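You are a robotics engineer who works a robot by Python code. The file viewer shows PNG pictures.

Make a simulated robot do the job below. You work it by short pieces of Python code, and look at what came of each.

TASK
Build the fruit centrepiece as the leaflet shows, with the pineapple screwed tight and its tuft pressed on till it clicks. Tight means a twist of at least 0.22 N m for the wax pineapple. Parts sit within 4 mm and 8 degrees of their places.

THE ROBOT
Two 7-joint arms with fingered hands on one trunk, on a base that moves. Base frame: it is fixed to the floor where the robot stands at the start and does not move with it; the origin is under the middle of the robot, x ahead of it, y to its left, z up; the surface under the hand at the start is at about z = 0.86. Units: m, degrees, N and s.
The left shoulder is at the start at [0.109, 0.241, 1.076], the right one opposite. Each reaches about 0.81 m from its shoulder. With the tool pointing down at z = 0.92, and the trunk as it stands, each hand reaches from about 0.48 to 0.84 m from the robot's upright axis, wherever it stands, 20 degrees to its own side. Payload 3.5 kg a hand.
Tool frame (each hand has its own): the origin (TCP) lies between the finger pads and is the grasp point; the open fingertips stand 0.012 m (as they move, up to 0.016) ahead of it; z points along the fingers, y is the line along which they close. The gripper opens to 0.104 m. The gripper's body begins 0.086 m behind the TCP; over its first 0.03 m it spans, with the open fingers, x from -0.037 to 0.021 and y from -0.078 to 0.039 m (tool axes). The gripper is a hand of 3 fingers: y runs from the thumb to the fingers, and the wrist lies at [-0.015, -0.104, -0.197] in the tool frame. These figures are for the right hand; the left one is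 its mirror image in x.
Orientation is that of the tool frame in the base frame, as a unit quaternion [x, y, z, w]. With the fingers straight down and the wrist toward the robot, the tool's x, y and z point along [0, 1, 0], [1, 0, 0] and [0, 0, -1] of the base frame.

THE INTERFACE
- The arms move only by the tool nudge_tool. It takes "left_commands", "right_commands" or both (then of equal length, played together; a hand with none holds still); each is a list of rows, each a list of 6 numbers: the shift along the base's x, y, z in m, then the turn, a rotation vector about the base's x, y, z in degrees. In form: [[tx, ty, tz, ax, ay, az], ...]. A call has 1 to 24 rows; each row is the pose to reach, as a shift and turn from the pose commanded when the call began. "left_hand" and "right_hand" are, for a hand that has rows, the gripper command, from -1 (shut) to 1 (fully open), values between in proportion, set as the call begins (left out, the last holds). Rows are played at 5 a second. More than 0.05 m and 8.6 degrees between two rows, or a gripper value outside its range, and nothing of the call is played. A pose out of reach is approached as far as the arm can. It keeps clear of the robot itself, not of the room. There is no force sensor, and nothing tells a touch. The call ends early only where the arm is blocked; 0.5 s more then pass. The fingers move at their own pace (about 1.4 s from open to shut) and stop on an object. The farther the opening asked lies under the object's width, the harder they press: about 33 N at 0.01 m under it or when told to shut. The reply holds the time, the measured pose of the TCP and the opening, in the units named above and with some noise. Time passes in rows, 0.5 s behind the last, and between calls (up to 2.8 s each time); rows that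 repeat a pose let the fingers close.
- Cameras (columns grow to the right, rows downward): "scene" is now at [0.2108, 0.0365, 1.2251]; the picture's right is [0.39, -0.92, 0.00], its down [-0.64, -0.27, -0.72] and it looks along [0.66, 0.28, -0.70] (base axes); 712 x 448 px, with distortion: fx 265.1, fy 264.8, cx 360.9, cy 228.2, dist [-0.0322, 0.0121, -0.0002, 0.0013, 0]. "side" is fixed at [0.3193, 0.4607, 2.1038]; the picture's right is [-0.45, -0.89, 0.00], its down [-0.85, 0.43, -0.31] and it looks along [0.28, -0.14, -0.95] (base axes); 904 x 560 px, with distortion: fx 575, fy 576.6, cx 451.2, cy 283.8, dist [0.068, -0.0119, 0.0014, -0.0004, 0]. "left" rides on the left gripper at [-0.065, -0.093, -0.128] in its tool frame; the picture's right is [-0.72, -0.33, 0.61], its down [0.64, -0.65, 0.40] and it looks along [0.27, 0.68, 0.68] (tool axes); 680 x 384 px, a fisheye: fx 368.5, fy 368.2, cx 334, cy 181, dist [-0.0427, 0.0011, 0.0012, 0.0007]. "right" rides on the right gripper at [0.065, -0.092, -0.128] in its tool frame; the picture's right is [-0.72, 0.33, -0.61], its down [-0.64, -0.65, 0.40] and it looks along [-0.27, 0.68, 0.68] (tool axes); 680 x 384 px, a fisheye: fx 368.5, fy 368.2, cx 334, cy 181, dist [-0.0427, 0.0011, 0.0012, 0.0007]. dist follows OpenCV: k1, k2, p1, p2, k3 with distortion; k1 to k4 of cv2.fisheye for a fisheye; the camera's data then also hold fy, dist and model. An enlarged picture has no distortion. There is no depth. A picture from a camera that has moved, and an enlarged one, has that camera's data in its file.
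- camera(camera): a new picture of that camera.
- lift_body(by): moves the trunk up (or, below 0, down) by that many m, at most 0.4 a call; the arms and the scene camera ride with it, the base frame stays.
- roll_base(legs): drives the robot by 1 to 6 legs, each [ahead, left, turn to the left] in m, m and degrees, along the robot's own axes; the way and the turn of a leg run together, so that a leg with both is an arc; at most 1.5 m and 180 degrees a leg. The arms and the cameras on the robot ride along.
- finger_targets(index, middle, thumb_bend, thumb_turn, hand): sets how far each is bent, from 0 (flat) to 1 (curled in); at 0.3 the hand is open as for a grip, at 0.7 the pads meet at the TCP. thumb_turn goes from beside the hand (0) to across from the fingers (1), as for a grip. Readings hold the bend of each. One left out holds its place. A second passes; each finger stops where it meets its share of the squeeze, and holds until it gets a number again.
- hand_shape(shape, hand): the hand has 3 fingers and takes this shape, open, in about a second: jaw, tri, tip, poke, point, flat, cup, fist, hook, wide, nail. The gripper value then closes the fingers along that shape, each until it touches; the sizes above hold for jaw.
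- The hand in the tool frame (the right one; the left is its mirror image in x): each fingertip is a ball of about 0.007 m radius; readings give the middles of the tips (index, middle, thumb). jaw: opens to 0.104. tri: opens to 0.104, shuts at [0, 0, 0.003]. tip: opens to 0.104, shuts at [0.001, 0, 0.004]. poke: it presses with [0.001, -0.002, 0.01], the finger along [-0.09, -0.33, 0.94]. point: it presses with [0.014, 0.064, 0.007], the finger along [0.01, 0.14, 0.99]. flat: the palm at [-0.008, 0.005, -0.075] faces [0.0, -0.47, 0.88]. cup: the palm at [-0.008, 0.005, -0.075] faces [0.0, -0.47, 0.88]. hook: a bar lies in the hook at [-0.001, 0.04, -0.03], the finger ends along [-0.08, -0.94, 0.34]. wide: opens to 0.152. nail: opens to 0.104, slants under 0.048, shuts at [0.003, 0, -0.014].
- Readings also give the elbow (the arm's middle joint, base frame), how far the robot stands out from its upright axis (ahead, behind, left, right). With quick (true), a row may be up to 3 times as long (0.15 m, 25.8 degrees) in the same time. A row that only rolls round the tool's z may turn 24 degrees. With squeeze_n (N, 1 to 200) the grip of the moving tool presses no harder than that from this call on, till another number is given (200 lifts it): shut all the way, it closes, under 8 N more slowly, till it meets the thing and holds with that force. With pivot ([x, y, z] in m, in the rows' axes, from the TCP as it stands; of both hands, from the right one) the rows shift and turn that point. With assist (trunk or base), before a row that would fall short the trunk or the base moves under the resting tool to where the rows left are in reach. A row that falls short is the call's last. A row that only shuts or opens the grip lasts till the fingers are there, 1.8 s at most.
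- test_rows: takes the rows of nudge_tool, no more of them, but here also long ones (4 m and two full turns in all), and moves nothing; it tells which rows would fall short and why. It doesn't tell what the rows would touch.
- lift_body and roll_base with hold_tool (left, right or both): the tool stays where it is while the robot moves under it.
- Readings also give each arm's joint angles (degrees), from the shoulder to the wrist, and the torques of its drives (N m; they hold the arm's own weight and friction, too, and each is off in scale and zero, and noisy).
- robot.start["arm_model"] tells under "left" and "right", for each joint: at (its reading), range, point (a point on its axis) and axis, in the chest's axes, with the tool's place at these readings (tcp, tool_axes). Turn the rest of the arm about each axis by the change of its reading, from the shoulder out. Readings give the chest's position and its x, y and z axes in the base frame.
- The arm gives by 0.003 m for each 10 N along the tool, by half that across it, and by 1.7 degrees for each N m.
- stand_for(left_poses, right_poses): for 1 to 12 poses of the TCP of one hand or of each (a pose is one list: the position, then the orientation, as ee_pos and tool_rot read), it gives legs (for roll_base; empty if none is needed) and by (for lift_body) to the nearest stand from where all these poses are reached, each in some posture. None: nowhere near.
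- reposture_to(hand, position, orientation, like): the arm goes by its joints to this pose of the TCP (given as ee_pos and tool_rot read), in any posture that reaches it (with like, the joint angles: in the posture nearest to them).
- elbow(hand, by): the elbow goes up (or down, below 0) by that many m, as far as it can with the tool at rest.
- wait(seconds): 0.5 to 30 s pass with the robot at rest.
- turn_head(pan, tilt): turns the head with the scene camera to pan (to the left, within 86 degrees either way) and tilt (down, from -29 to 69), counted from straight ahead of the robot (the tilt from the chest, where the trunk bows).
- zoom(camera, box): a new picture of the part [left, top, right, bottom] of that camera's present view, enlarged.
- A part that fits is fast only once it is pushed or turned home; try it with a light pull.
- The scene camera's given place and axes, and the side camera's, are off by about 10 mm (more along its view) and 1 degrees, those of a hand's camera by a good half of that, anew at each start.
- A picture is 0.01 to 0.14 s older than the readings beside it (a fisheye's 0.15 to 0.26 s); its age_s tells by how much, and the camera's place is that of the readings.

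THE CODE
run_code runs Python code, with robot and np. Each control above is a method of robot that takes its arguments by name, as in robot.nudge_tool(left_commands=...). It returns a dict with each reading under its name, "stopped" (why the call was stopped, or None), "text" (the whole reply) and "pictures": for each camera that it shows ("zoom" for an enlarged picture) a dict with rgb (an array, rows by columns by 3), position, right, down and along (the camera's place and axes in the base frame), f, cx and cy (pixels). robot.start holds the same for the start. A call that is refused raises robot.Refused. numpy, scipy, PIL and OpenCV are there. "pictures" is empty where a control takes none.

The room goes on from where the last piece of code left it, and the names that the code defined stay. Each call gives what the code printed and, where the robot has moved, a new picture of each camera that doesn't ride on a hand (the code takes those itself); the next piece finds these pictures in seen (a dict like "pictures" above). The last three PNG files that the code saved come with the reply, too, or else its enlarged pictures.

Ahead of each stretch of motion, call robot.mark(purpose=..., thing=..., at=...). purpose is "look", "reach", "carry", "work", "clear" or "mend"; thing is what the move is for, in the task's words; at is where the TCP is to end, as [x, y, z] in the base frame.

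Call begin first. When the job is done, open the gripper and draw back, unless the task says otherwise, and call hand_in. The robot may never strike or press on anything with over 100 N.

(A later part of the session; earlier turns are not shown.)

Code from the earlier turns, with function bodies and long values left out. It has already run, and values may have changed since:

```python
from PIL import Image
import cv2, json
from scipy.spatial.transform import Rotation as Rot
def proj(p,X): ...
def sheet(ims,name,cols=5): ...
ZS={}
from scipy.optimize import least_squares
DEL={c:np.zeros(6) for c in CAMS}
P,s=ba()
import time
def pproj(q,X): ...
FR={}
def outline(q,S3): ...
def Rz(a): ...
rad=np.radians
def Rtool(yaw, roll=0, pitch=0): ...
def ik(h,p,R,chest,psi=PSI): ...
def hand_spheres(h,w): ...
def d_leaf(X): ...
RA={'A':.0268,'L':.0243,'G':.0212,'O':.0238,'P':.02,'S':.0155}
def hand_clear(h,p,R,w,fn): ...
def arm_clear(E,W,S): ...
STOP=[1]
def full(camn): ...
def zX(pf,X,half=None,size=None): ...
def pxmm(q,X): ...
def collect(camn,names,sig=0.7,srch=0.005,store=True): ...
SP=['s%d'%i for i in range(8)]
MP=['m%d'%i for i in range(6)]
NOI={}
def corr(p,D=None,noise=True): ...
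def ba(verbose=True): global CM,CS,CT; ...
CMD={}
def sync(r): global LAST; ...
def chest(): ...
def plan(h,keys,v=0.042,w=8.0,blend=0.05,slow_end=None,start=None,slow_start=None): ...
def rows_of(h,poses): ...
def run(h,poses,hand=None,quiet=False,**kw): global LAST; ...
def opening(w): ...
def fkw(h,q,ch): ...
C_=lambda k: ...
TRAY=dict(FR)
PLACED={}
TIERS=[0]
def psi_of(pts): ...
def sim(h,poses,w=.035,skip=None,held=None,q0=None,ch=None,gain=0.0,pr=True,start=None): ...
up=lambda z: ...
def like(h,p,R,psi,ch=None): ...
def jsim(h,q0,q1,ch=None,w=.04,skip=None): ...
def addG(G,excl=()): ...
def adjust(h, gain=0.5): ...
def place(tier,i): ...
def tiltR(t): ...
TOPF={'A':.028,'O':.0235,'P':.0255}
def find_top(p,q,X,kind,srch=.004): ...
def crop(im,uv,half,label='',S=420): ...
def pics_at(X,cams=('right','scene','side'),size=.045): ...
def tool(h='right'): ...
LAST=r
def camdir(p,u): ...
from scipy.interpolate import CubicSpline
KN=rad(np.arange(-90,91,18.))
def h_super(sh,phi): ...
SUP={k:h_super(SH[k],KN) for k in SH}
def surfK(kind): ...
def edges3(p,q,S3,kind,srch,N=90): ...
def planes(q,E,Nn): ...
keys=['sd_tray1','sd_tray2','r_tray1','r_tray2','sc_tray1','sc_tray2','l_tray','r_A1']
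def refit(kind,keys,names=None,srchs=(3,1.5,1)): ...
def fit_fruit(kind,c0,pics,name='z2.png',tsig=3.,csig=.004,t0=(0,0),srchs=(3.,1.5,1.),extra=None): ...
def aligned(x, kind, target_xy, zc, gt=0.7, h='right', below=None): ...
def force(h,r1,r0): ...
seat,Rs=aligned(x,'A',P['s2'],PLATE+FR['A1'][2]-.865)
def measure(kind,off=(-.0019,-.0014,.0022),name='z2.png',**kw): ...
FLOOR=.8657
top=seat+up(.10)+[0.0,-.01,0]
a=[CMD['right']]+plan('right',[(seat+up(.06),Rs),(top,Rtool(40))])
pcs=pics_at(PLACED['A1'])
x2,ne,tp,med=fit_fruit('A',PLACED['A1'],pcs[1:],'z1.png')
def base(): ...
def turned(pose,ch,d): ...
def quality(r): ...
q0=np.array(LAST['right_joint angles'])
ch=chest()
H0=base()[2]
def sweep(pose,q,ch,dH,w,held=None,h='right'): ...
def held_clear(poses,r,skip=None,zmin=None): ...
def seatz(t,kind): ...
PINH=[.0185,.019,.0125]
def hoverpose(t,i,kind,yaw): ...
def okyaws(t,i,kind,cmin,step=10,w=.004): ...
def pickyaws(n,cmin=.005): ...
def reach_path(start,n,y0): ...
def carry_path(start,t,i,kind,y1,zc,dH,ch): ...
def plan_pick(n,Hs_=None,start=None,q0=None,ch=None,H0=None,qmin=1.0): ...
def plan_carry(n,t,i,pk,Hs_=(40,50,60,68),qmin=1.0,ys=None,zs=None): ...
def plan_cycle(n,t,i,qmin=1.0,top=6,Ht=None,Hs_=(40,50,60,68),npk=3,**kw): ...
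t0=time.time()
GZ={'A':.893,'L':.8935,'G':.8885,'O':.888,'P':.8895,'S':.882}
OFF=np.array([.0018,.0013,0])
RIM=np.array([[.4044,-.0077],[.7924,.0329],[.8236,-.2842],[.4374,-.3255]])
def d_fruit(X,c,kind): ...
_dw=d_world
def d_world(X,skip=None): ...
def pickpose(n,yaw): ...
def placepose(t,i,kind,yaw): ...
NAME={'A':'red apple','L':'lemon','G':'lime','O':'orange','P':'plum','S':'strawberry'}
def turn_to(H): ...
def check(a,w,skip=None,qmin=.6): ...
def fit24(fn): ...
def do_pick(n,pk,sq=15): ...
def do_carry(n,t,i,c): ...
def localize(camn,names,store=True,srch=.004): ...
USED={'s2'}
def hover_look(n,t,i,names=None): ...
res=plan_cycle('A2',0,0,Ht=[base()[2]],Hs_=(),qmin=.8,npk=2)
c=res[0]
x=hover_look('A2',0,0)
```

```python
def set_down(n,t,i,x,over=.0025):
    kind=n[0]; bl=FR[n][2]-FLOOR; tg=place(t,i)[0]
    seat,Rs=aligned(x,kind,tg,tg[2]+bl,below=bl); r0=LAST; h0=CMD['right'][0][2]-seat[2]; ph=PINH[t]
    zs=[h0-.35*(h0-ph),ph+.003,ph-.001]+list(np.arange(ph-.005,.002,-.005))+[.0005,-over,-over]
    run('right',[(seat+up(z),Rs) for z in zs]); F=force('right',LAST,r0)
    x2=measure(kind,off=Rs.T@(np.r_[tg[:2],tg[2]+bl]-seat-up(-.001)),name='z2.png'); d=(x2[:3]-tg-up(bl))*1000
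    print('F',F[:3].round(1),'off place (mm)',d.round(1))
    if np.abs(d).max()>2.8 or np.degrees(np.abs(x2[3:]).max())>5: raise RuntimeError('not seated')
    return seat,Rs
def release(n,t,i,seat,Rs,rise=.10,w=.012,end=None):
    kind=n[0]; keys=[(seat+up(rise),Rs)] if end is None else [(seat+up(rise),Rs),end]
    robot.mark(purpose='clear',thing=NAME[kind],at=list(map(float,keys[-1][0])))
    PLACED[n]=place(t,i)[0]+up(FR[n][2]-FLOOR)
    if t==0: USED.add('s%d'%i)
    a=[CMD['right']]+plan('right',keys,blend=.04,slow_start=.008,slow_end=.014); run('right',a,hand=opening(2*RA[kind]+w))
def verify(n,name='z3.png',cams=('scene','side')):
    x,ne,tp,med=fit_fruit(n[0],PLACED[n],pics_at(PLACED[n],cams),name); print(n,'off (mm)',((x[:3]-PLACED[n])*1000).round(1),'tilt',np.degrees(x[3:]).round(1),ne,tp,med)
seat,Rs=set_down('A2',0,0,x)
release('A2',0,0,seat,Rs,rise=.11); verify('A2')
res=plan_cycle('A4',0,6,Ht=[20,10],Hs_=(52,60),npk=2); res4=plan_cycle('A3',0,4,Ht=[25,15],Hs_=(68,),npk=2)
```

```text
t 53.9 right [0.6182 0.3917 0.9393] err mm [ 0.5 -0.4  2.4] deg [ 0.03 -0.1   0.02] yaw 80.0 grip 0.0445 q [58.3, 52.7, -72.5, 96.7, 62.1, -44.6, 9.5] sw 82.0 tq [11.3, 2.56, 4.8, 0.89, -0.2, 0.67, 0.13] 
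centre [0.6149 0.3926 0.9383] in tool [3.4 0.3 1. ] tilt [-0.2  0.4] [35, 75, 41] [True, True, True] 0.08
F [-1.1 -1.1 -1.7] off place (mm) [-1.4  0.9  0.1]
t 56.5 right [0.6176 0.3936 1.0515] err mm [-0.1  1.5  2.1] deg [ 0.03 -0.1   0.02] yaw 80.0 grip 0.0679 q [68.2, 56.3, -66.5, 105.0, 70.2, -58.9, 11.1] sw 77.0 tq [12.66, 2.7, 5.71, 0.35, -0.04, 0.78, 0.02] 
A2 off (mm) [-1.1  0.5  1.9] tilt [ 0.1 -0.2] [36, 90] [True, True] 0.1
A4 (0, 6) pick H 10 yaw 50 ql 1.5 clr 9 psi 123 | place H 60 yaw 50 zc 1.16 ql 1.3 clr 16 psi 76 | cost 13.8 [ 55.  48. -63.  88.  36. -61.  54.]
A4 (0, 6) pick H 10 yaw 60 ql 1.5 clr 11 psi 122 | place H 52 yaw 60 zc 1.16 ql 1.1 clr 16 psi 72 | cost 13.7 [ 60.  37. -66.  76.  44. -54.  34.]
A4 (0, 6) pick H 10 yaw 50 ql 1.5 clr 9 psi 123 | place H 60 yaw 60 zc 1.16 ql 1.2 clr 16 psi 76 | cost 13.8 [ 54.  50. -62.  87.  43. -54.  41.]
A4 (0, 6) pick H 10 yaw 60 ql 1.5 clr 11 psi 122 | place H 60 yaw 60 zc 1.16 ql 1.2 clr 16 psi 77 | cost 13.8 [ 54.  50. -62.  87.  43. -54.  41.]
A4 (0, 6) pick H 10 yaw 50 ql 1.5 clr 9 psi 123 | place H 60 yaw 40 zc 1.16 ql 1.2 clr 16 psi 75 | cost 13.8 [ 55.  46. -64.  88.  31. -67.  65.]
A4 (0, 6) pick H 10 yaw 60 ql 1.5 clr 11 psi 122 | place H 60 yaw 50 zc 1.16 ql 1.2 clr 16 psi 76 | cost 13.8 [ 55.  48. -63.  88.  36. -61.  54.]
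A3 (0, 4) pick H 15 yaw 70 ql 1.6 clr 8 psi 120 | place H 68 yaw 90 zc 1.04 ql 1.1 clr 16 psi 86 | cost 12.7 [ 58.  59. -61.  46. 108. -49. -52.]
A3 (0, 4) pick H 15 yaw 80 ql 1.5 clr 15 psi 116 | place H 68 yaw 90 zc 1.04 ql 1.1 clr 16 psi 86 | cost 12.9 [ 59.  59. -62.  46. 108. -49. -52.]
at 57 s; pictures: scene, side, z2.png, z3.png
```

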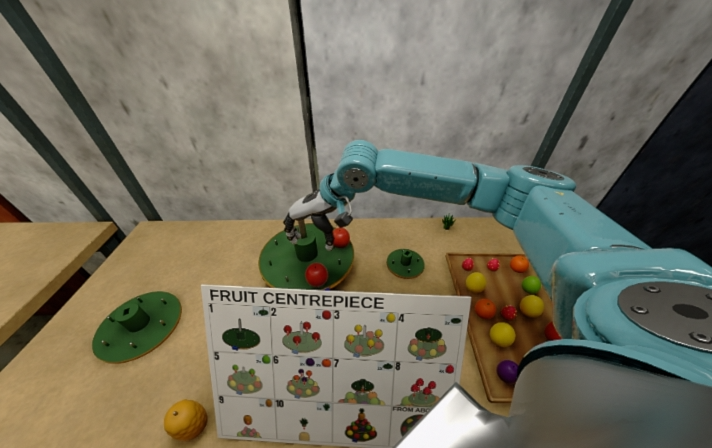

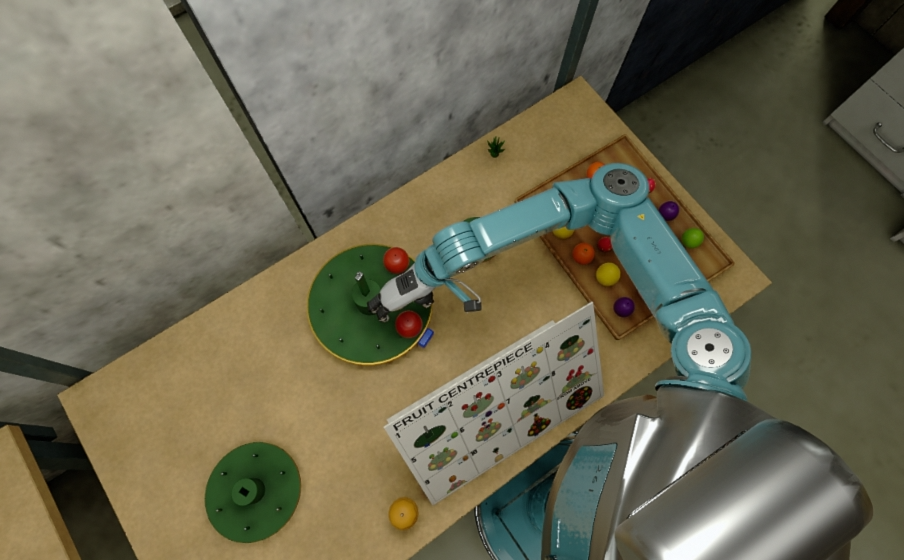

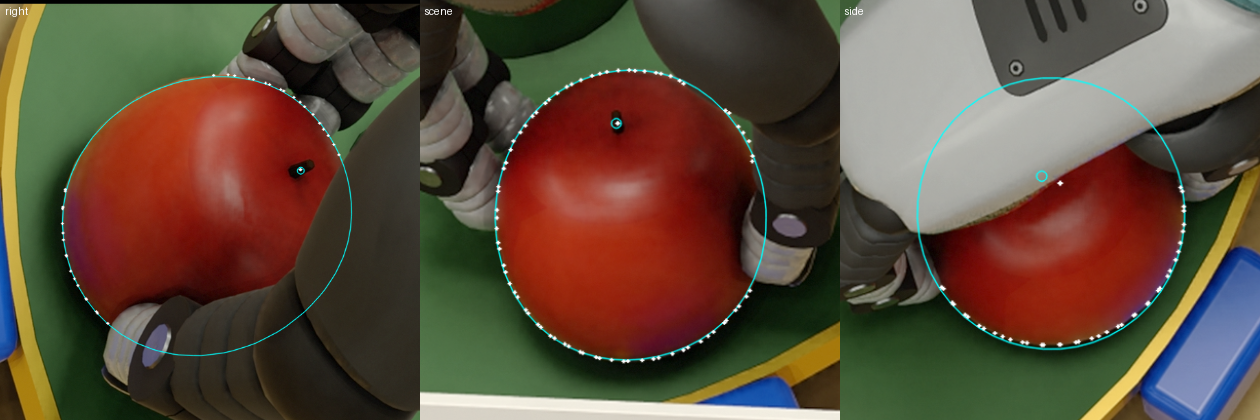

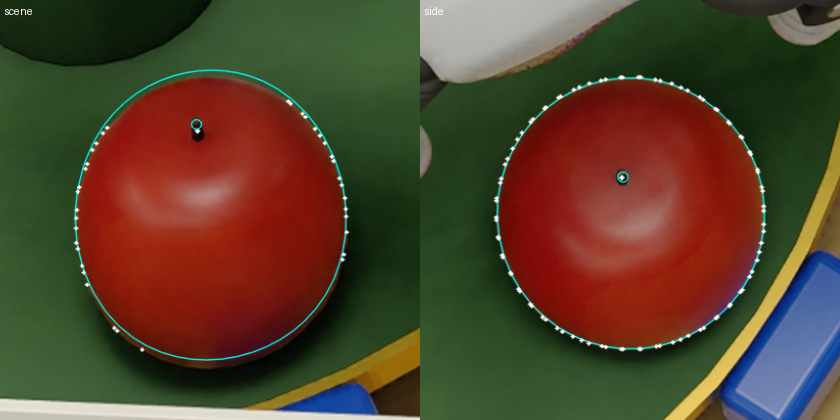

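```python
def rob(r): return np.sign(r)*np.sqrt(np.log1p(r*r))
def fit_fruit(kind,c0,pics,name='z2.png',tsig=3.,csig=.004,t0=(0,0),srchs=(3.5,2.,1.2,1.)):
    x=np.r_[c0,t0,np.zeros(2*len(pics))].astype(float); S0_=surfK(kind); qs=[corr(p) for p in pics]; cs_=CubicSpline(KN,SUP[kind])
    sg=[.0002 if p['cam']=='side' else .0003 if (p['cam'],p['stop']) in NOI else .001 for p in pics]
    cen=lambda x,i:x[:3]+x[5+2*i]*qs[i]['right']+x[6+2*i]*qs[i]['down']
    for it,sm in enumerate(srchs):
        data=[];tops=[]; sc_=[.001,.0005,.0003,.0003][it]
        for i,(p,q) in enumerate(zip(pics,qs)):
            km=pxmm(q,x[:3]); E,Nn=edges3(p,q,S0_@tiltR(x[3:5]).T+cen(x,i),kind,max(3,int(sm*km))); data.append((E,km)+(planes(q,E,Nn) if len(E) else (None,None)))
            tops.append(find_top(p,q,cen(x,i)+tiltR(x[3:5])@up(TOPF[kind]),kind,srch=.004 if it<2 else .001) if kind in TOPF else None)
        def f(x):
            ax=tiltR(x[3:5])[:,2]; r=[]
            for i,(q,(E,km,n,d),tp) in enumerate(zip(qs,data,tops)):
                c=cen(x,i); r+=[x[5+2*i:7+2*i]/sg[i]]
                if len(E): r.append(.5*rob((d-n@c-cs_(np.arcsin(n@ax)))/sc_))
                if tp is not None: r+=[1.3*rob((pproj(q,(c+ax*TOPF[kind])[None])[0]-tp)/km/1000/sc_)]
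            return np.r_[np.concatenate(r),(x[3:5]-t0)/rad(tsig),(x[:3]-c0)/csig]
        s=least_squares(f,x,x_scale=[.001]*3+[.03]*2+[.001]*2*len(pics)); x=s.x
    ims=[]
    for i,(p,q,(E,km,n,d),tp) in enumerate(zip(pics,qs,data,tops)):
        im=(255*(p['rgb']/255.)**.75).astype(np.uint8); S3=S0_@tiltR(x[3:5]).T+cen(x,i)
        cv2.polylines(im,[np.round(outline(q,S3)*16).astype(np.int32)],False,(0,255,255),1,cv2.LINE_AA,4)
        for e in E: cv2.circle(im,tuple(np.round(e*16).astype(int)),20,(255,255,255),-1,cv2.LINE_AA,4)
        if tp is not None:
            cv2.circle(im,tuple(np.round(tp*16).astype(int)),24,(255,255,255),-1,cv2.LINE_AA,4); cv2.circle(im,tuple(np.round(proj(q,cen(x,i)+tiltR(x[3:5])@up(TOPF[kind]))*16).astype(int)),80,(0,255,255),1,cv2.LINE_AA,4)
        ims.append(crop(im,proj(q,x[:3]),km*(RA[kind]*1000+16),p['cam']+' shift %.1f %.1f'%tuple(x[5+2*i:7+2*i]*1000),360))
    if name: sheet(ims,name,len(ims))
    cov=np.sqrt(np.diag(np.linalg.inv(s.jac.T@s.jac)))
    return x[:5],[len(d[0]) for d in data],[int(t is not None) for t in tops],'sd %s mm %s deg'%((cov[:3]*1000).round(1),np.degrees(cov[3:5]).round(1))
def free_marks(camn): return [s for s in SP if s not in USED and TIERS[0]==0]+(['tb','tc','td'] if camn=='scene' and TIERS[0]<2 else [])+(MP if camn=='scene' and TIERS[0]==0 else [])
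def verify(n,name='z3.png',cams=('scene','side')):
    if ('scene',STOP[0]) not in NOI: localize('scene',free_marks('scene'),store=False)
    x,ne,tp,med=fit_fruit(n[0],PLACED[n],pics_at(PLACED[n],cams),name); print(n,'off (mm)',((x[:3]-PLACED[n])*1000).round(1),'tilt',np.degrees(x[3:]).round(1),ne,tp,med)
verify('A2')
c=[r for r in res if r['pk']['y']==60 and r['H']==60 and r['y']==50][0]
do_pick('A4',c['pk']); do_carry('A4',0,6,c); x=hover_look('A4',0,6)
```

```text
scene shift [ 0.3  0.3 -0.1] [ 0.03  0.02 -0.  ] pins {'s1': 0.1, 's4': 0.2, 's5': 0.1, 's6': 0.1, 's7': 0.2, 'tb': 0.1, 'tc': 0.1, 'td': 0.1, 'm0': 0.1, 'm1': 0.1, 'm2': 0.1, 'm3': 0.0, 'm4': 0.1, 'm5': 0.1}
A2 off (mm) [-0.6  0.4 -0.6] tilt [-0.1  0.1] [90, 90] [1, 1] sd [0.3 0.2 0.7] mm [0.3 0.4] deg
turned to [0.0921, 0.1971, 9.8] t 58.4  
n 13 hand 0.011 leaf 0.072 arm 0.147 margin 21(j4) err 0.000 dq 15 psi 79..121 end 121 L 0.374 [ 44.  90. -85. 112. 114. -19. -60.]
t 61.3 right [ 0.4619 -0.1222  0.8931] err mm [0.4 1.1 0.1] deg [-0.28 -0.16 -0.13] yaw 59.9 grip 0.075 q [41.5, 90.2, -82.4, 111.7, 112.1, -18.9, -57.8] sw 118.0 tq [5.15, 7.77, 4.05, 0.72, 0.06, 0.6, 0.1] 
grip 0.0492 [[0.0055, 0.028, 0.0031], [-0.0112, 0.0301, 0.0032], [0.0003, -0.0358, 0.0026]]
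n 14 hand 0.018 leaf 0.149 arm 0.223 margin 20(j4) err 0.000 dq 18 psi 65..120 end 65 L 0.432 [ 76.  50. -53.  96.  52. -88.  45.]
t 66.2 right [ 0.7105 -0.0177  1.1604] err mm [ 1.9 -1.   0.4] deg [ 0.08 -0.08 -0.12] yaw -0.3 grip 0.0457 q [77.8, 50.6, -56.5, 95.3, 54.0, -86.2, 45.4] sw 68.0 tq [14.58, 1.4, 5.65, 0.26, -0.43, 0.67, 0.15] 
turned to [0.0929, 0.1992, 59.5] t 69.0  
n 9 hand 0.036 leaf 0.066 arm 0.052 margin 30(j6) err 0.000 dq 4 psi 69..76 end 76 L 0.450 [ 58.  49. -64.  90.  39. -64.  53.]
t 71.1 right [0.6517 0.5335 0.9705] err mm [ 0.7 -0.4  1. ] deg [ 0.08  0.22 -0.13] yaw 49.9 grip 0.0442 q [58.1, 49.3, -63.3, 90.7, 38.9, -63.9, 53.2] sw 75.0 tq [13.62, 2.63, 5.26, 1.13, -0.56, 0.77, 0.11] 
right shift [-0.7  2.5 -0.2] [-0.04 -0.02  0.03] pins {'s3': 0.1}
scene shift [-0.1  0.3 -0. ] [ 0.02 -0.   -0.03] pins {'s1': 0.1, 's3': 0.1, 's4': 0.1, 's5': 0.2, 's6': 4.4, 's7': 0.1, 'tb': 0.1, 'tc': 0.0, 'td': 0.1}
centre [0.6524 0.5302 0.9671] in tool [-2.7 -2.1  3.4] tilt [3.9 2.2] [16, 34, 10] [1, 0, 0] sd [0.4 0.3 0.7] mm [0.8 1. ] deg
hole - pin (mm) [-0.2  0.3 10.5]
at 71 s; pictures: scene, side, z3.png, z1.png
```

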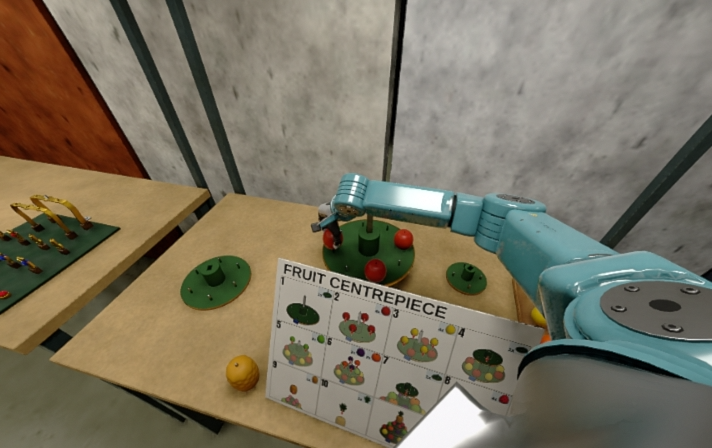

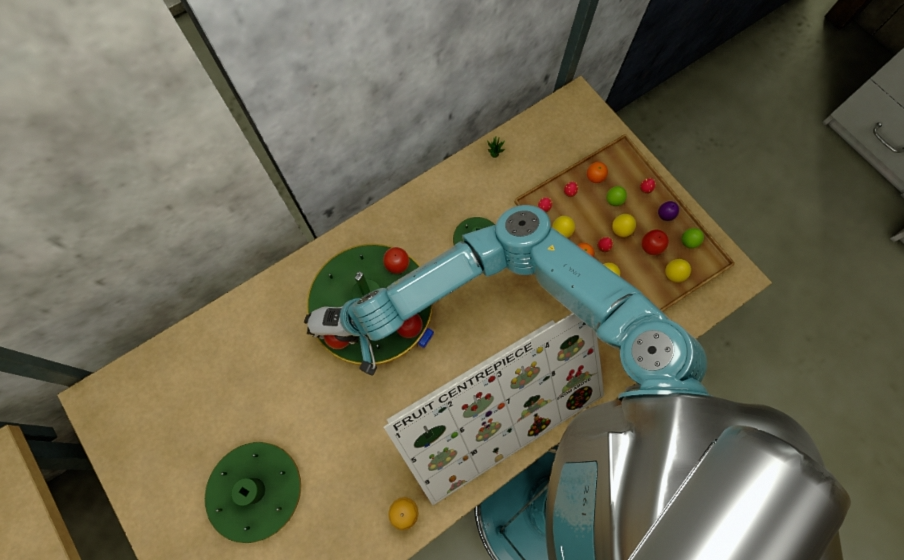

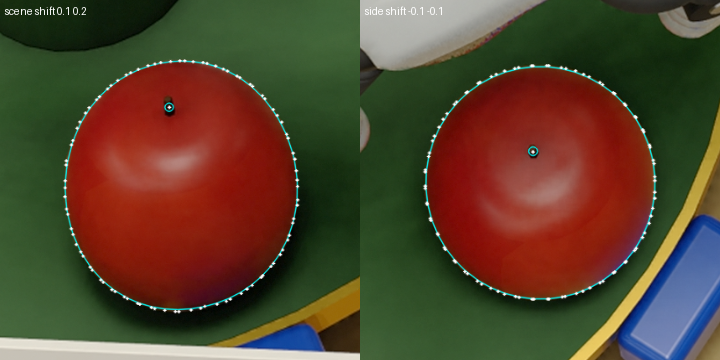

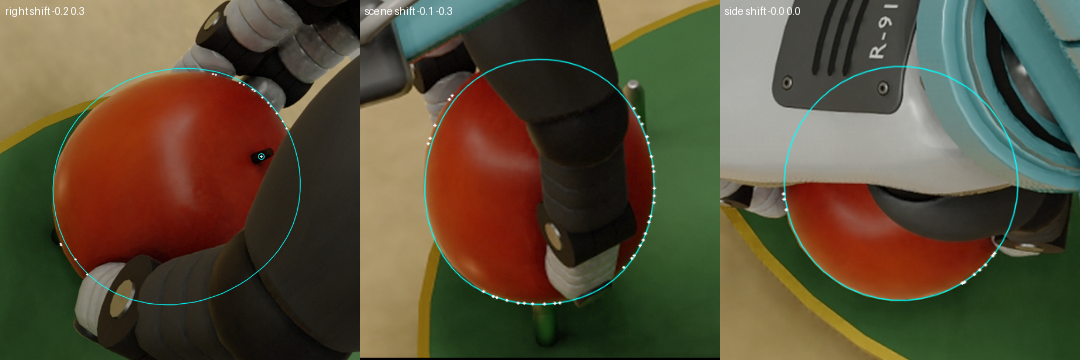

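```python
def fruit_mask(rgb,kind):
    hsv=cv2.cvtColor(rgb,cv2.COLOR_RGB2HSV_FULL).astype(float); H=hsv[...,0]*360/256; S=hsv[...,1]/255; V=hsv[...,2]/255
    if kind=='A': return ((H<27)|(H>330))&(S>0.62)&(V>0.08)
    if kind=='S': return ((H<16)|(H>325))&(S>0.5)&(V>0.08)
    if kind=='O': return (H>10)&(H<38)&(S>0.8)&(V>0.2)
    if kind=='L': return (H>40)&(H<68)&(S>0.72)&(V>0.2)
    if kind=='G': return (H>68)&(H<108)&(S>0.72)&(V>0.1)
    if kind=='P': return (H>250)&(H<325)&(S>0.4)&(V>0.05)
HELD=[None]
def visible(camn,o,X):
    d=o-X; L=np.linalg.norm(d); ts=np.arange(.008,L-.05,.003); Y=X+ts[:,None]*d/L
    if (np.minimum(d_world(Y),d_leaf(Y))<.002).any(): return False
    pt,Rt=tool(); S=hand_spheres('right',max(LAST['right_grip_width']/2,.01)); 
    if camn=='right': S=S[:-2]
    if HELD[0]: S=np.r_[S,[[0,0,.003,HELD[0]]]]
    C=pt+S[:,:3]@Rt.T; r=S[:,3]+.004
    pts=fkw('right',LAST['right_joint angles'],chest())[2]; u=np.linspace(0,1,12)[:,None]
    if camn!='right': C=np.r_[C,pts[1]+u*(pts[3]-pts[1]),pts[3]+u*(pts[5]-pts[3])]; r=np.r_[r,np.full(24,.055)]
    return bool((np.linalg.norm(Y[:,None]-C[None],axis=2)>r).all())
def localize(camn,names,store=True,srch=.004,quiet=False):
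    NOI.pop((camn,STOP[0]),None); o=corr(full(camn))['position']; names=[n for n in names if visible(camn,o,P[n])]
    g,im=collect(camn,names,srch=srch)
    if not g: print(camn,'no pins'); return im
    def res(d):
        r=[]
        for k,n,u,s_ in g:
            q=corr(ZS[k],{camn:DEL[camn]+d},False); r.append((pproj(q,P[n][None])[0]-u)/pxmm(q,P[n])/.25)
        return np.concatenate(r)
    sg=np.array([.001]*3+[rad(.08)]*3)
    s=least_squares(lambda d:np.r_[res(d),d/sg],np.zeros(6),x_scale=sg); s=least_squares(lambda d:np.r_[rob(res(d)),d/sg],s.x,x_scale=sg); e=np.linalg.norm(res(s.x).reshape(-1,2),axis=1)*.25
    if (e<.6).sum()>=2: NOI[camn,STOP[0]]=s.x
    if not quiet: print(camn,'shift',(s.x[:3]*1000).round(1),np.degrees(s.x[3:]).round(2),'pins',{x[1]:float(round(v,1)) for x,v in zip(g,e)})
    if store and (e<.6).sum()>=3: addG([x for x,v in zip(g,e) if v<.6])
    return im
def hover_look(n,t,i):
    kind=n[0]; HELD[0]=RA[kind]+.003
    for c in ['right','scene']: localize(c,free_marks(c),store=(c=='right'))
    x=measure(kind,off=(-OFF[0],-OFF[1],GZ[kind]-FR[n][2]),name='z1.png'); bl=FR[n][2]-FLOOR; HELD[0]=None
    b=x[:3]-tiltR(x[3:])[:,2]*bl; print('hole - pin (mm)',((b-place(t,i)[0]-up(PINH[t]))*1000).round(1)); return x
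x=hover_look('A4',0,6)
```

```text
right no pins
scene shift [-0.2  0.1  0.1] [0.01 0.01 0.  ] pins {'s1': 0.1, 's7': 0.3, 'tb': 0.1, 'tc': 0.1, 'td': 0.1, 'm0': 0.1, 'm1': 0.1, 'm2': 0.0, 'm3': 0.0, 'm4': 0.0, 'm5': 0.0}
centre [0.6515 0.5301 0.97  ] in tool [-2.  -2.7  0.5] tilt [0.8 1.4] [50, 54, 35] [1, 0, 0] sd [0.3 0.2 0.6] mm [0.5 0.8] deg
hole - pin (mm) [-0.7 -1.2 13.3]
at 71 s; pictures: z1.png
```

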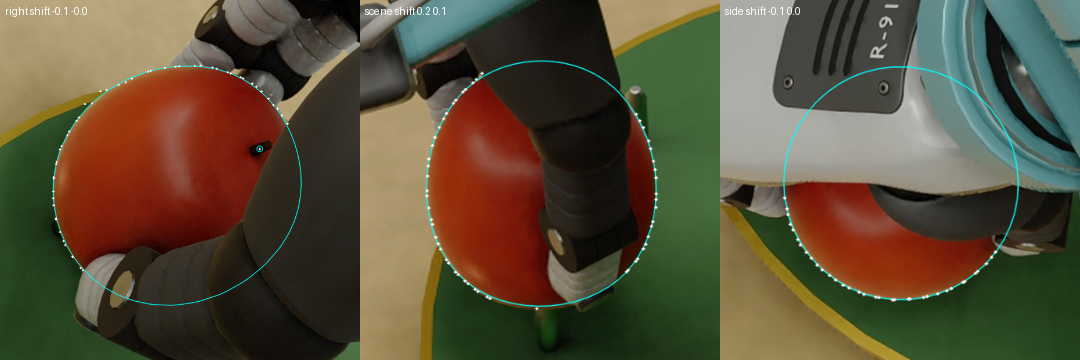

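```python
seat,Rs=set_down('A4',0,6,x)
release('A4',0,6,seat,Rs,rise=.19); verify('A4')
res=plan_cycle('A3',0,4,Ht=[25,15],Hs_=(68,72),npk=3)
```

```text
t 73.2 right [0.6514 0.5359 0.939 ] err mm [0.3 0.6 3.8] deg [ 0.17  0.29 -0.24] yaw 49.8 grip 0.0442 q [55.5, 46.9, -64.3, 86.9, 35.3, -60.9, 53.9] sw 75.0 tq [10.65, 3.18, 3.5, 1.0, -0.2, 0.45, 0.09] 
centre [0.6508 0.5315 0.938 ] in tool [-2.4 -3.8  1.1] tilt [0.6 0.9] [48, 52, 35] [1, 0, 0] sd [0.4 0.3 0.9] mm [0.5 0.8] deg
F [-1.4 -4.  -3.8] off place (mm) [-0.7 -0.2 -0.2]
t 76.3 right [0.6512 0.5342 1.1296] err mm [ 0.1 -1.1  1.9] deg [-0.05  0.37 -0.13] yaw 49.9 grip 0.0694 q [73.7, 50.0, -56.8, 96.3, 50.4, -84.3, 46.8] sw 67.0 tq [14.52, 1.96, 5.66, 0.55, -0.39, 0.58, 0.07] 
scene shift [-0.1 -0.1  0.1] [ 0.    0.   -0.01] pins {'s1': 0.1, 's3': 0.1, 's4': 0.1, 's5': 0.2, 's7': 0.3, 'tb': 0.0, 'tc': 0.2, 'td': 0.0, 'm0': 0.0, 'm1': 0.1, 'm2': 0.0, 'm3': 0.1, 'm4': 0.1, 'm5': 0.1}
A4 off (mm) [-0.1 -0.2 -0.8] tilt [ 0.5 -0.3] [80, 54] [1, 1] sd [0.3 0.2 0.7] mm [0.4 0.4] deg
A3 (0, 4) pick H 15 yaw -20 ql 1.4 clr 14 psi 120 | place H 68 yaw 90 zc 1.04 ql 1.0 clr 16 psi 76 | cost 13.7 [ 53.  57. -47.  46.  98. -53. -51.]
A3 (0, 4) pick H 15 yaw -10 ql 1.6 clr 8 psi 123 | place H 68 yaw 90 zc 1.16 ql 1.0 clr 16 psi 66 | cost 14.2 [ 49.  54. -35.  46.  90. -57. -51.]
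A3 (0, 4) pick H 15 yaw -50 ql 1.5 clr 16 psi 108 | place H 68 yaw 90 zc 1.04 ql 1.1 clr 16 psi 78 | cost 14.4 [ 54.  57. -50.  46. 100. -52. -51.]
A3 (0, 4) pick H 15 yaw -50 ql 1.5 clr 16 psi 108 | place H 72 yaw 90 zc 1.04 ql 1.1 clr 16 psi 86 | cost 14.6 [ 48.  65. -50.  52. 106. -49. -50.]
at 76 s; pictures: scene, side, z2.png, z3.png
```

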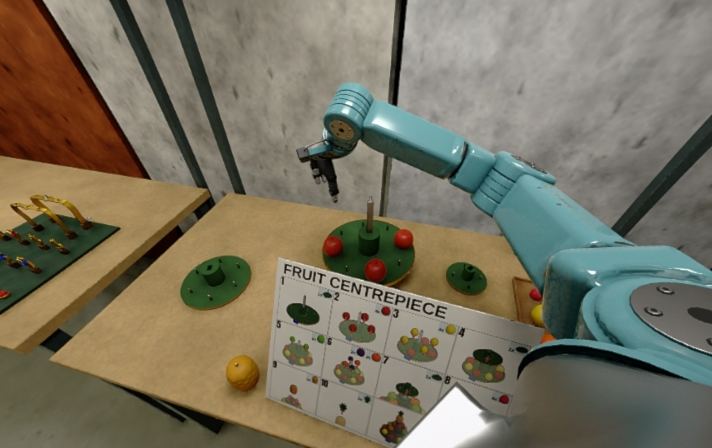

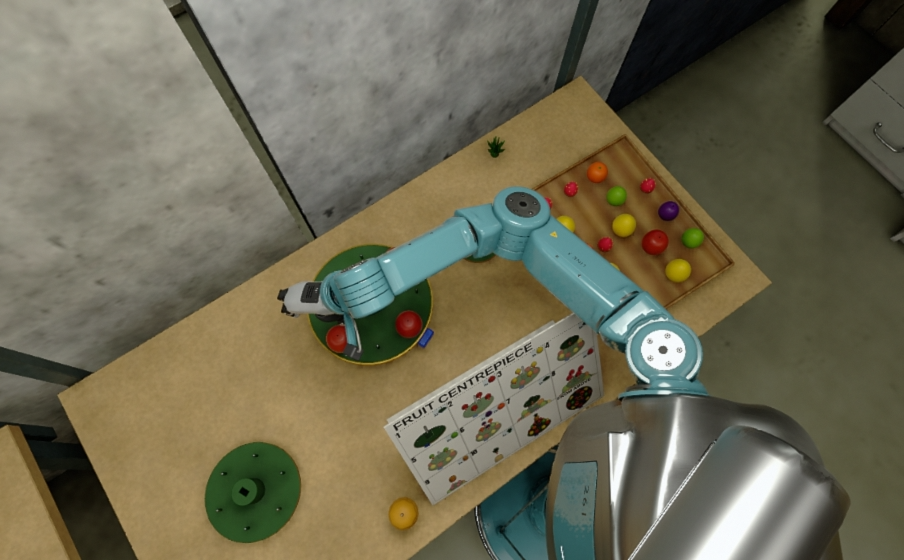

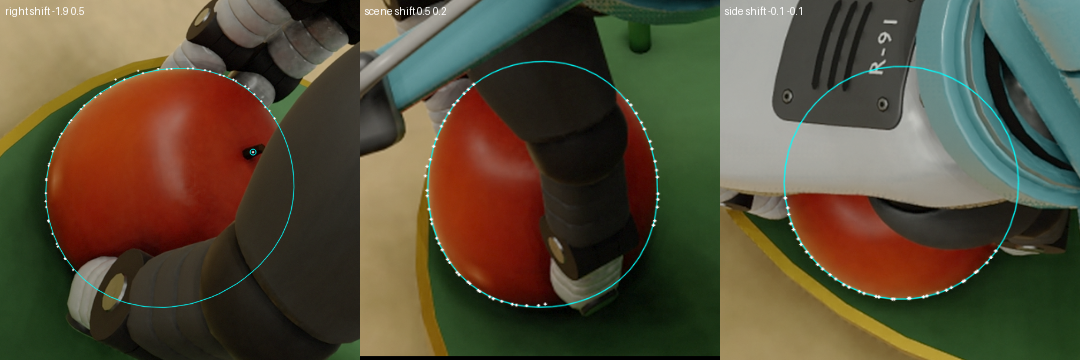

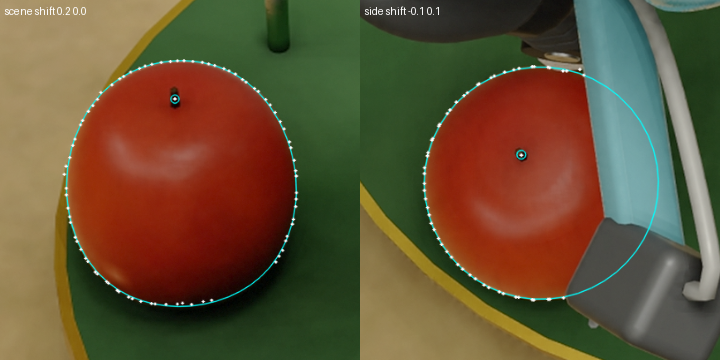

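```python
pt,Rt=tool(); S=hand_spheres('right',LAST['right_grip_width']/2); C=pt+S[:,:3]@Rt.T
for j,cn in enumerate(['scene','side']):
    z=zX(full(cn),pt+Rt@[0,-.04,-.11],size=.15); q=corr(z); im=(255*(z['rgb']/255.)**.7).astype(np.uint8)
    for c_,r_ in zip(C,S[:,3]):
        ball=c_+r_*Rot.random(300,random_state=1).apply([0,0,1]); cv2.polylines(im,[np.round(outline(q,ball)*16).astype(np.int32)],False,(255,255,0),1,cv2.LINE_AA,4)
    Image.fromarray(im).save(f'z{j+1}.png')
```

```text
at 76 s; pictures: z1.png, z2.png
```

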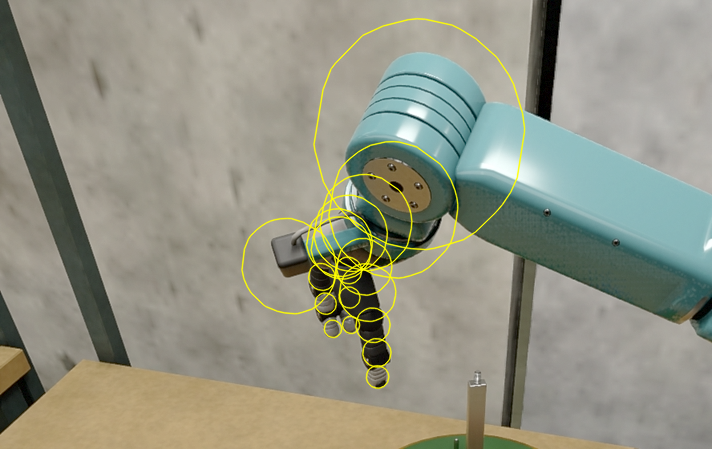

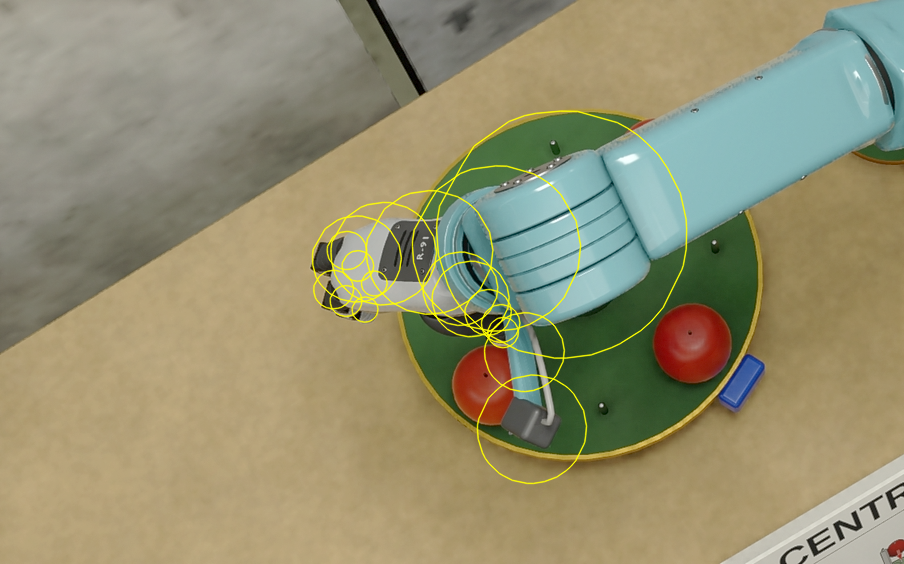

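```python
c=res[0]
do_pick('A3',c['pk']); do_carry('A3',0,4,c); x=hover_look('A3',0,4)
```

```text
turned to [0.0942, 0.2032, 15.9] t 78.5  
n 15 hand 0.014 leaf 0.109 arm 0.169 margin 17(j4) err 0.000 dq 7 psi 69..121 end 121 L 0.360 [ 36.  90. -78. 115.  16. -47. 104.]
t 82.0 right [ 0.5548 -0.1876  0.8928] err mm [ 0.2  2.2 -0.2] deg [ 0.01 -0.41  0.05] yaw -20.0 grip 0.0742 q [33.4, 90.1, -76.0, 115.5, 15.4, -47.6, 105.1] sw 119.0 tq [5.29, 8.57, 3.31, 0.19, -0.53, 0.19, 0.12] 
grip 0.0477 [[0.0064, 0.0285, 0.0046], [-0.0114, 0.0297, 0.0039], [0.0004, -0.0348, 0.0034]]
n 13 hand 0.020 leaf 0.153 arm 0.205 margin 19(j4) err 0.000 dq 20 psi 71..121 end 71 L 0.534 [ 59.  64. -45.  59.  92. -63. -38.]
t 86.5 right [ 0.7539 -0.1632  1.0402] err mm [-0.1  1.4  0.7] deg [ 0.26 -0.25  0.15] yaw 38.0 grip 0.0453 q [59.9, 64.6, -48.1, 59.5, 94.8, -61.4, -38.1] sw 71.0 tq [11.55, 6.25, 4.8, 1.35, 0.24, 0.83, 0.12] 
turned to [0.0952, 0.1986, 69.2] t 89.4  
n 5 hand 0.019 leaf 0.244 arm 0.068 margin 50(j4) err 0.000 dq 3 psi 75..78 end 78 L 0.546 [ 52.  62. -48.  52.  99. -54. -46.]
t 90.8 right [0.7895 0.4966 0.967 ] err mm [-0.2 -1.4 -2.5] deg [0.23 0.23 0.11] yaw 90.1 grip 0.0451 q [51.5, 61.5, -46.2, 52.1, 98.4, -54.5, -46.7] sw 73.0 tq [11.3, 6.77, 4.3, 1.0, 0.27, 0.68, 0.08] 
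right shift [ 1.1  1.2 -0.2] [-0.02  0.02 -0.02] pins {'s5': 0.3, 's7': 0.1}
scene shift [-0.3 -0.1  0.2] [-0.   -0.    0.01] pins {'s1': 0.2, 's3': 0.1, 's5': 0.1, 's7': 0.1, 'tb': 0.1, 'tc': 0.1, 'td': 0.1, 'm0': 0.2, 'm1': 0.1, 'm2': 0.1, 'm3': 0.0, 'm4': 0.1, 'm5': 0.1}
centre [0.792  0.495  0.9678] in tool [-2.5 -1.6 -0.8] tilt [-0.2  1.2] [47, 50, 43] [0, 1, 1] sd [0.3 0.2 0.4] mm [0.4 0.4] deg
hole - pin (mm) [-0.1 -1.7 11.1]
at 91 s; pictures: scene, side, z1.png
```

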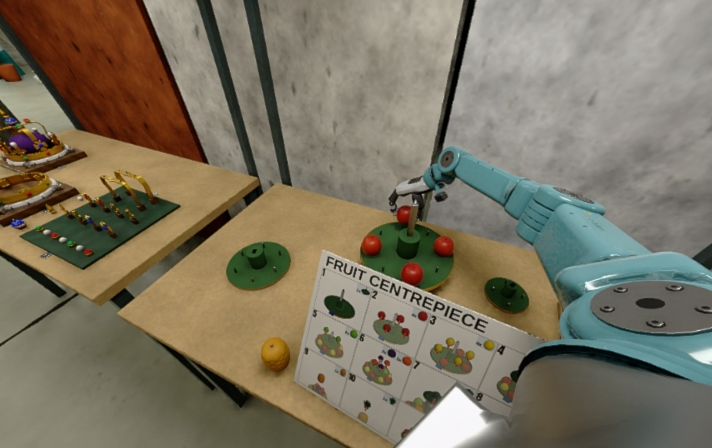

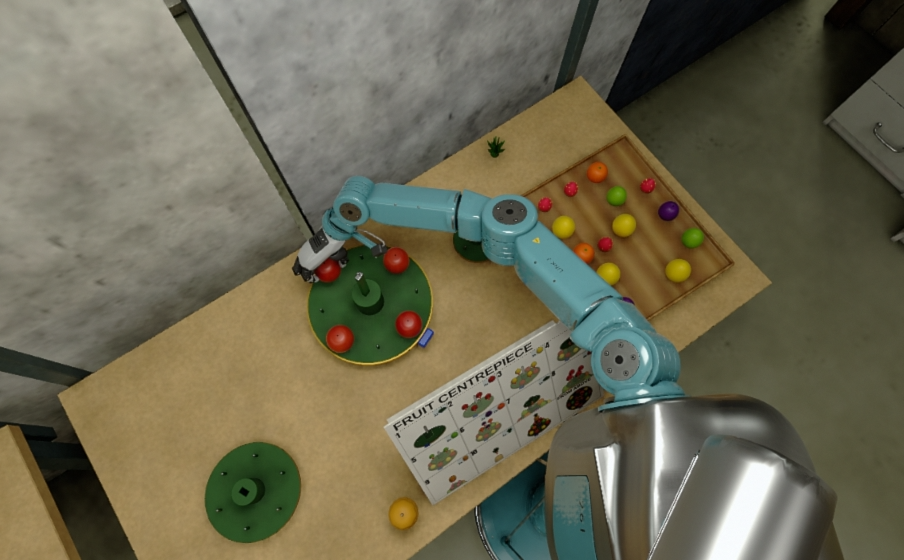

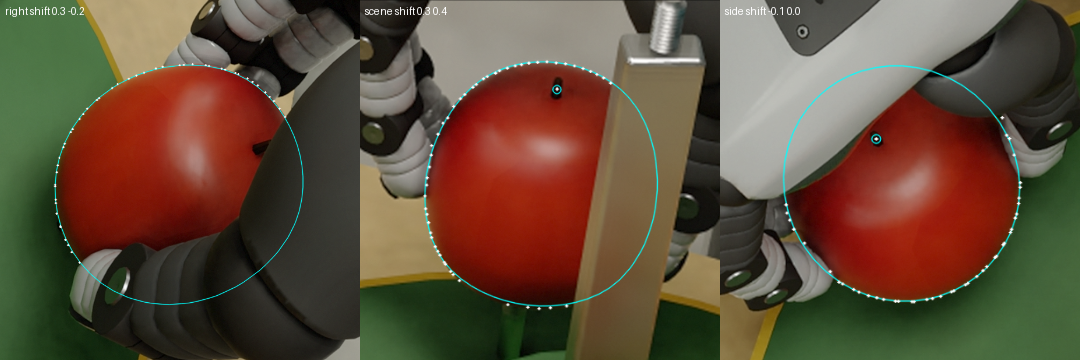

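```python
seat,Rs=set_down('A3',0,4,x)
release('A3',0,4,seat,Rs,rise=.10); verify('A3')
ba(); refit('L',keys[:-1])
res=plan_cycle('L3',0,5,Ht=[20,10],Hs_=(60,68),npk=3); res2=plan_cycle('L4',0,3,Ht=[15,5],Hs_=(50,58),npk=3)
```

```text
t 92.8 right [0.7886 0.4996 0.9377] err mm [-0.7 -0.   0.3] deg [ 0.33 -0.17  0.12] yaw 90.1 grip 0.045 q [49.1, 58.8, -45.6, 49.0, 98.4, -51.1, -49.9] sw 74.0 tq [10.82, 6.63, 3.56, 0.71, 0.14, 0.7, 0.05] 
centre [0.7913 0.4969 0.938 ] in tool [-2.7 -2.7 -0.3] tilt [ 0.5 -0.7] [40, 50, 40] [0, 1, 1] sd [0.4 0.2 1. ] mm [0.4 0.5] deg
F [ 0.6  0.3 -1.7] off place (mm) [-0.2  0.3 -0.2]
t 95.5 right [0.7892 0.5003 1.0402] err mm [-0.1  0.7  0.3] deg [ 0.21 -0.17  0.  ] yaw 90.0 grip 0.0691 q [58.2, 66.6, -47.2, 60.2, 94.9, -60.2, -38.4] sw 74.0 tq [11.92, 7.07, 5.03, 1.16, 0.34, 0.57, 0.11] 
scene shift [-0.4 -0.1  0.1] [-0.    0.    0.01] pins {'s1': 0.2, 's3': 0.1, 's5': 0.0, 's7': 0.1, 'tb': 0.1, 'tc': 0.2, 'td': 0.4, 'm0': 0.0, 'm1': 0.1, 'm2': 0.0, 'm3': 0.0, 'm4': 0.0, 'm5': 0.1}
A3 off (mm) [ 0.4  0.2 -1.6] tilt [0.1 0.2] [50, 90] [1, 1] sd [0.4 0.2 0.6] mm [0.4 0.4] deg
scene [ -1.7  -9.8 -14.4] [ 0.03  0.09 -0.75] +- [0.8 1.  0.9]
side [ 3.1 -0.3  2.5] [ 0.1   0.67 -0.29] +- [2.  2.3 1.5]
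left [ 1.2 -2.7 13.7] [ 0.04 -0.52 -0.11] +- [1.1 1.  1. ]
right [3.3 0.7 0.3] [-0.15  0.45 -0.51] +- [0.9 1.  1.1]
('scene', 3) [-1.8 -0.4  0.7] [ 0.02 -0.02  0.01]
('scene', 5) [ 0.6 -0.   0. ] [ 0.01  0.01 -0.  ]
('scene', 8) [ 0.3 -0.1 -0. ] [ 0.01  0.02 -0.02]
('scene', 9) [ 0.2 -0.1 -0. ] [ 0.    0.03 -0.03]
('scene', 21) [ 0.4  0.2 -0.2] [ 0.02  0.02 -0.  ]
('scene', 29) [-0.1  0.2  0. ] [ 0.   -0.   -0.02]
rms 0.4431731666621026 [('sd_rf', 'rightt', np.float64(1.3)), ('l_tray', 'P1', np.float64(1.2)), ('scene_3_57', 'pp', np.float64(1.2)), ('sd_leaf', 'lfL', np.float64(1.1))]
CS [0.7032 0.4435 0.9304] +- [0.0009 0.0009 0.0012] CT [0.7452 0.1595 0.8821] CM [0.4638 0.807  0.8891] {'A1': [0.7785, -0.2521, 0.9229], 'A2': [0.6861, -0.1085, 0.9228], 'A3': [0.5516, -0.1911, 0.9229], 'A4': [0.4616, -0.1257, 0.9228], 'pp': [0.2919, 0.5566, 0.9468]}
L [31.  30.7 29.7 28.2 26.6 25.2 24.9 26.  28.5 30.7 31.7] med 0.08 rmax 0.0252 at z 0.8885 top 0.9247 None {'L1': [0.6758, -0.0257, 0.893], 'L2': [0.6181, -0.1516, 0.893], 'L3': [0.5331, -0.0572, 0.893], 'L4': [0.4722, -0.2002, 0.893]}
L4 (0, 3) pick H 5 yaw 60 ql 2.0 clr 15 psi 116 | place H 58 yaw 70 zc 1.04 ql 1.6 clr 6 psi 72 | cost 13.7 [ 48.  55. -44.  60.  78. -48. -21.]
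L4 (0, 3) pick H 5 yaw 50 ql 2.0 clr 12 psi 119 | place H 58 yaw 70 zc 1.04 ql 1.6 clr 6 psi 71 | cost 13.7 [ 47.  54. -42.  60.  77. -49. -21.]
L4 (0, 3) pick H 5 yaw 40 ql 1.9 clr 9 psi 122 | place H 58 yaw 70 zc 1.04 ql 1.5 clr 6 psi 70 | cost 13.7 [ 47.  54. -40.  60.  77. -49. -22.]
L4 (0, 3) pick H 15 yaw 90 ql 1.5 clr 16 psi 129 | place H 58 yaw 70 zc 1.04 ql 1.5 clr 6 psi 69 | cost 14.0 [ 46.  53. -39.  60.  76. -50. -22.]
L4 (0, 3) pick H 5 yaw 40 ql 1.9 clr 9 psi 122 | place H 58 yaw 40 zc 1.04 ql 1.3 clr 7 psi 69 | cost 13.9 [ 43.  54. -39.  72.  44. -54.  31.]
L4 (0, 3) pick H 5 yaw 50 ql 2.0 clr 12 psi 119 | place H 58 yaw 40 zc 1.04 ql 1.3 clr 7 psi 70 | cost 14.1 [ 43.  54. -41.  72.  45. -53.  32.]
at 96 s; pictures: scene, side, z2.png, z3.png
```

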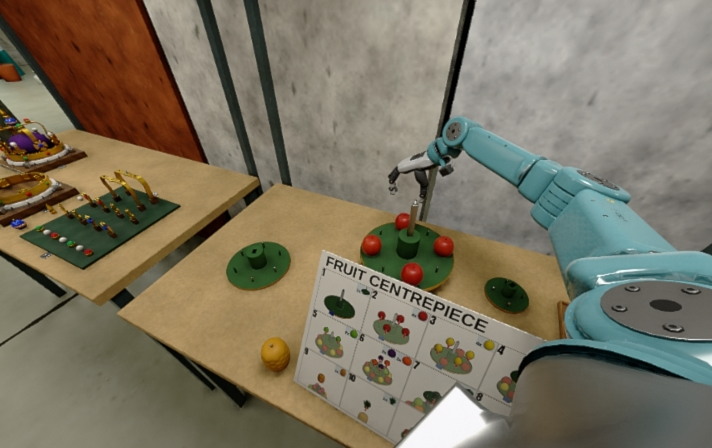

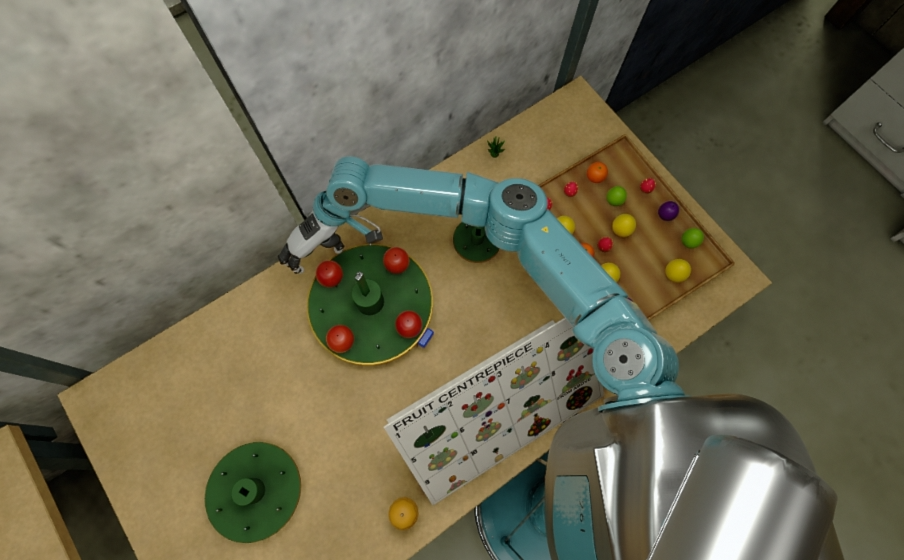

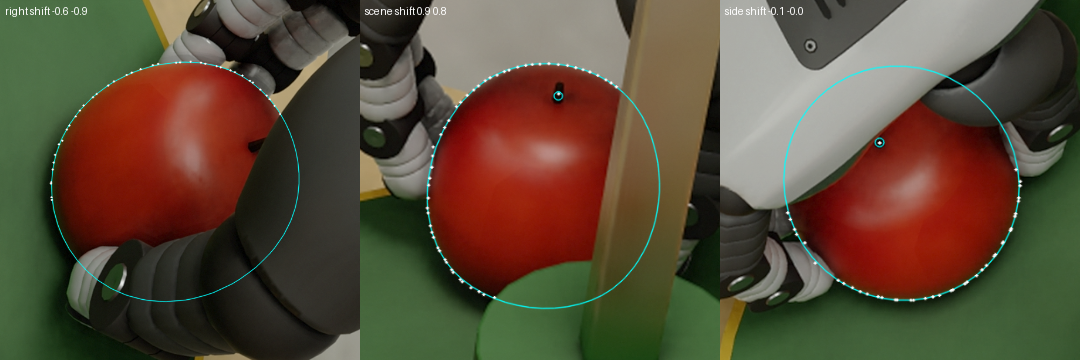

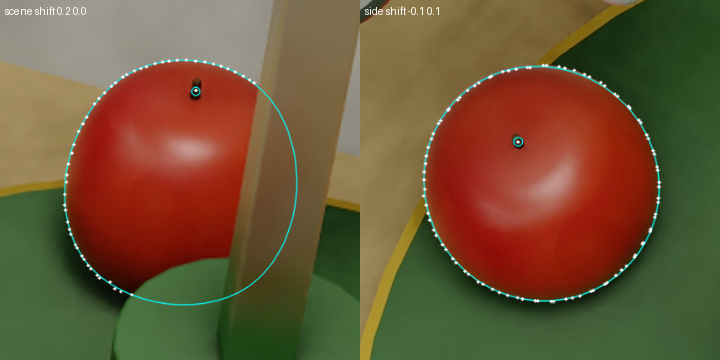

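```python
SLOT={'A1':(0,2),'A2':(0,0),'A4':(0,6),'A3':(0,4)}
def reslot():
    for n,(t,i) in SLOT.items(): PLACED[n]=place(t,i)[0]+up(FR[n][2]-FLOOR)
reslot(); FLOOR=.866
c=res2[0]
do_pick('L4',c['pk']); do_carry('L4',0,3,c); x=hover_look('L4',0,3)
```

```text
turned to [0.0922, 0.2007, 3.3] t 98.9  
n 12 hand 0.015 leaf 0.237 arm 0.319 margin 40(j5) err 0.000 dq 9 psi 77..111 end 111 L 0.437 [ 25.  82. -57.  94. 123. -37. -76.]
t 101.5 right [ 0.4718 -0.199   0.892 ] err mm [ 0.5 -0.8 -1.5] deg [ 0.14  0.08 -0.13] yaw 59.9 grip 0.0691 q [23.9, 82.1, -54.9, 93.9, 123.0, -36.8, -75.8] sw 108.0 tq [6.8, 10.14, 4.68, 0.5, 0.2, 0.38, 0.12] 
grip 0.0425 [[0.0067, 0.0265, 0.0037], [-0.0109, 0.0271, 0.0042], [-0.0008, -0.0314, 0.0026]]
n 12 hand 0.027 leaf 0.240 arm 0.311 margin 40(j5) err 0.000 dq 11 psi 70..111 end 70 L 0.507 [ 56.  61. -44.  70.  78. -59. -13.]
t 106.0 right [ 0.6798 -0.2519  1.0403] err mm [-1.4 -1.3  0.1] deg [-0.07 -0.09  0.07] yaw 15.4 grip 0.041 q [58.6, 62.8, -47.8, 70.6, 79.8, -57.9, -12.6] sw 72.0 tq [13.16, 5.48, 5.05, 1.18, 0.15, 0.78, 0.12] 
turned to [0.0935, 0.1995, 58.4] t 109.0  
n 5 hand 0.018 leaf 0.224 arm 0.060 margin 59(j6) err 0.000 dq 3 psi 74..76 end 76 L 0.521 [ 53.  59. -49.  65.  80. -50. -17.]
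t 110.4 right [0.799  0.4216 0.9684] err mm [-1.8  1.1 -1.5] deg [0.13 0.09 0.42] yaw 70.4 grip 0.0406 q [52.0, 58.8, -47.9, 64.5, 80.2, -49.7, -17.4] sw 73.0 tq [12.11, 7.33, 4.78, 1.81, 0.03, 0.86, 0.1] 
right shift [0.4 1.  0.2] [ 0.02 -0.01 -0.04] pins {'s1': 0.2, 's5': 0.0, 's7': 0.1}
scene shift [ 0.1 -0.1  0.2] [-0.02 -0.01  0.02] pins {'s1': 0.3, 's5': 0.1, 's7': 0.1, 'tb': 0.2, 'tc': 0.1, 'td': 0.4, 'm0': 0.1, 'm1': 0.1, 'm2': 0.1, 'm3': 0.2, 'm4': 0.1, 'm5': 0.2}
centre [0.7998 0.4197 0.9686] in tool [-1.4 -1.5 -0.2] tilt [-0.8 -0.3] [50, 72, 49] [0, 0, 0] sd [0.3 0.2 0.5] mm [1. 1.] deg
hole - pin (mm) [-2.1  0.6 11.2]
at 110 s; pictures: scene, side, z1.png
```

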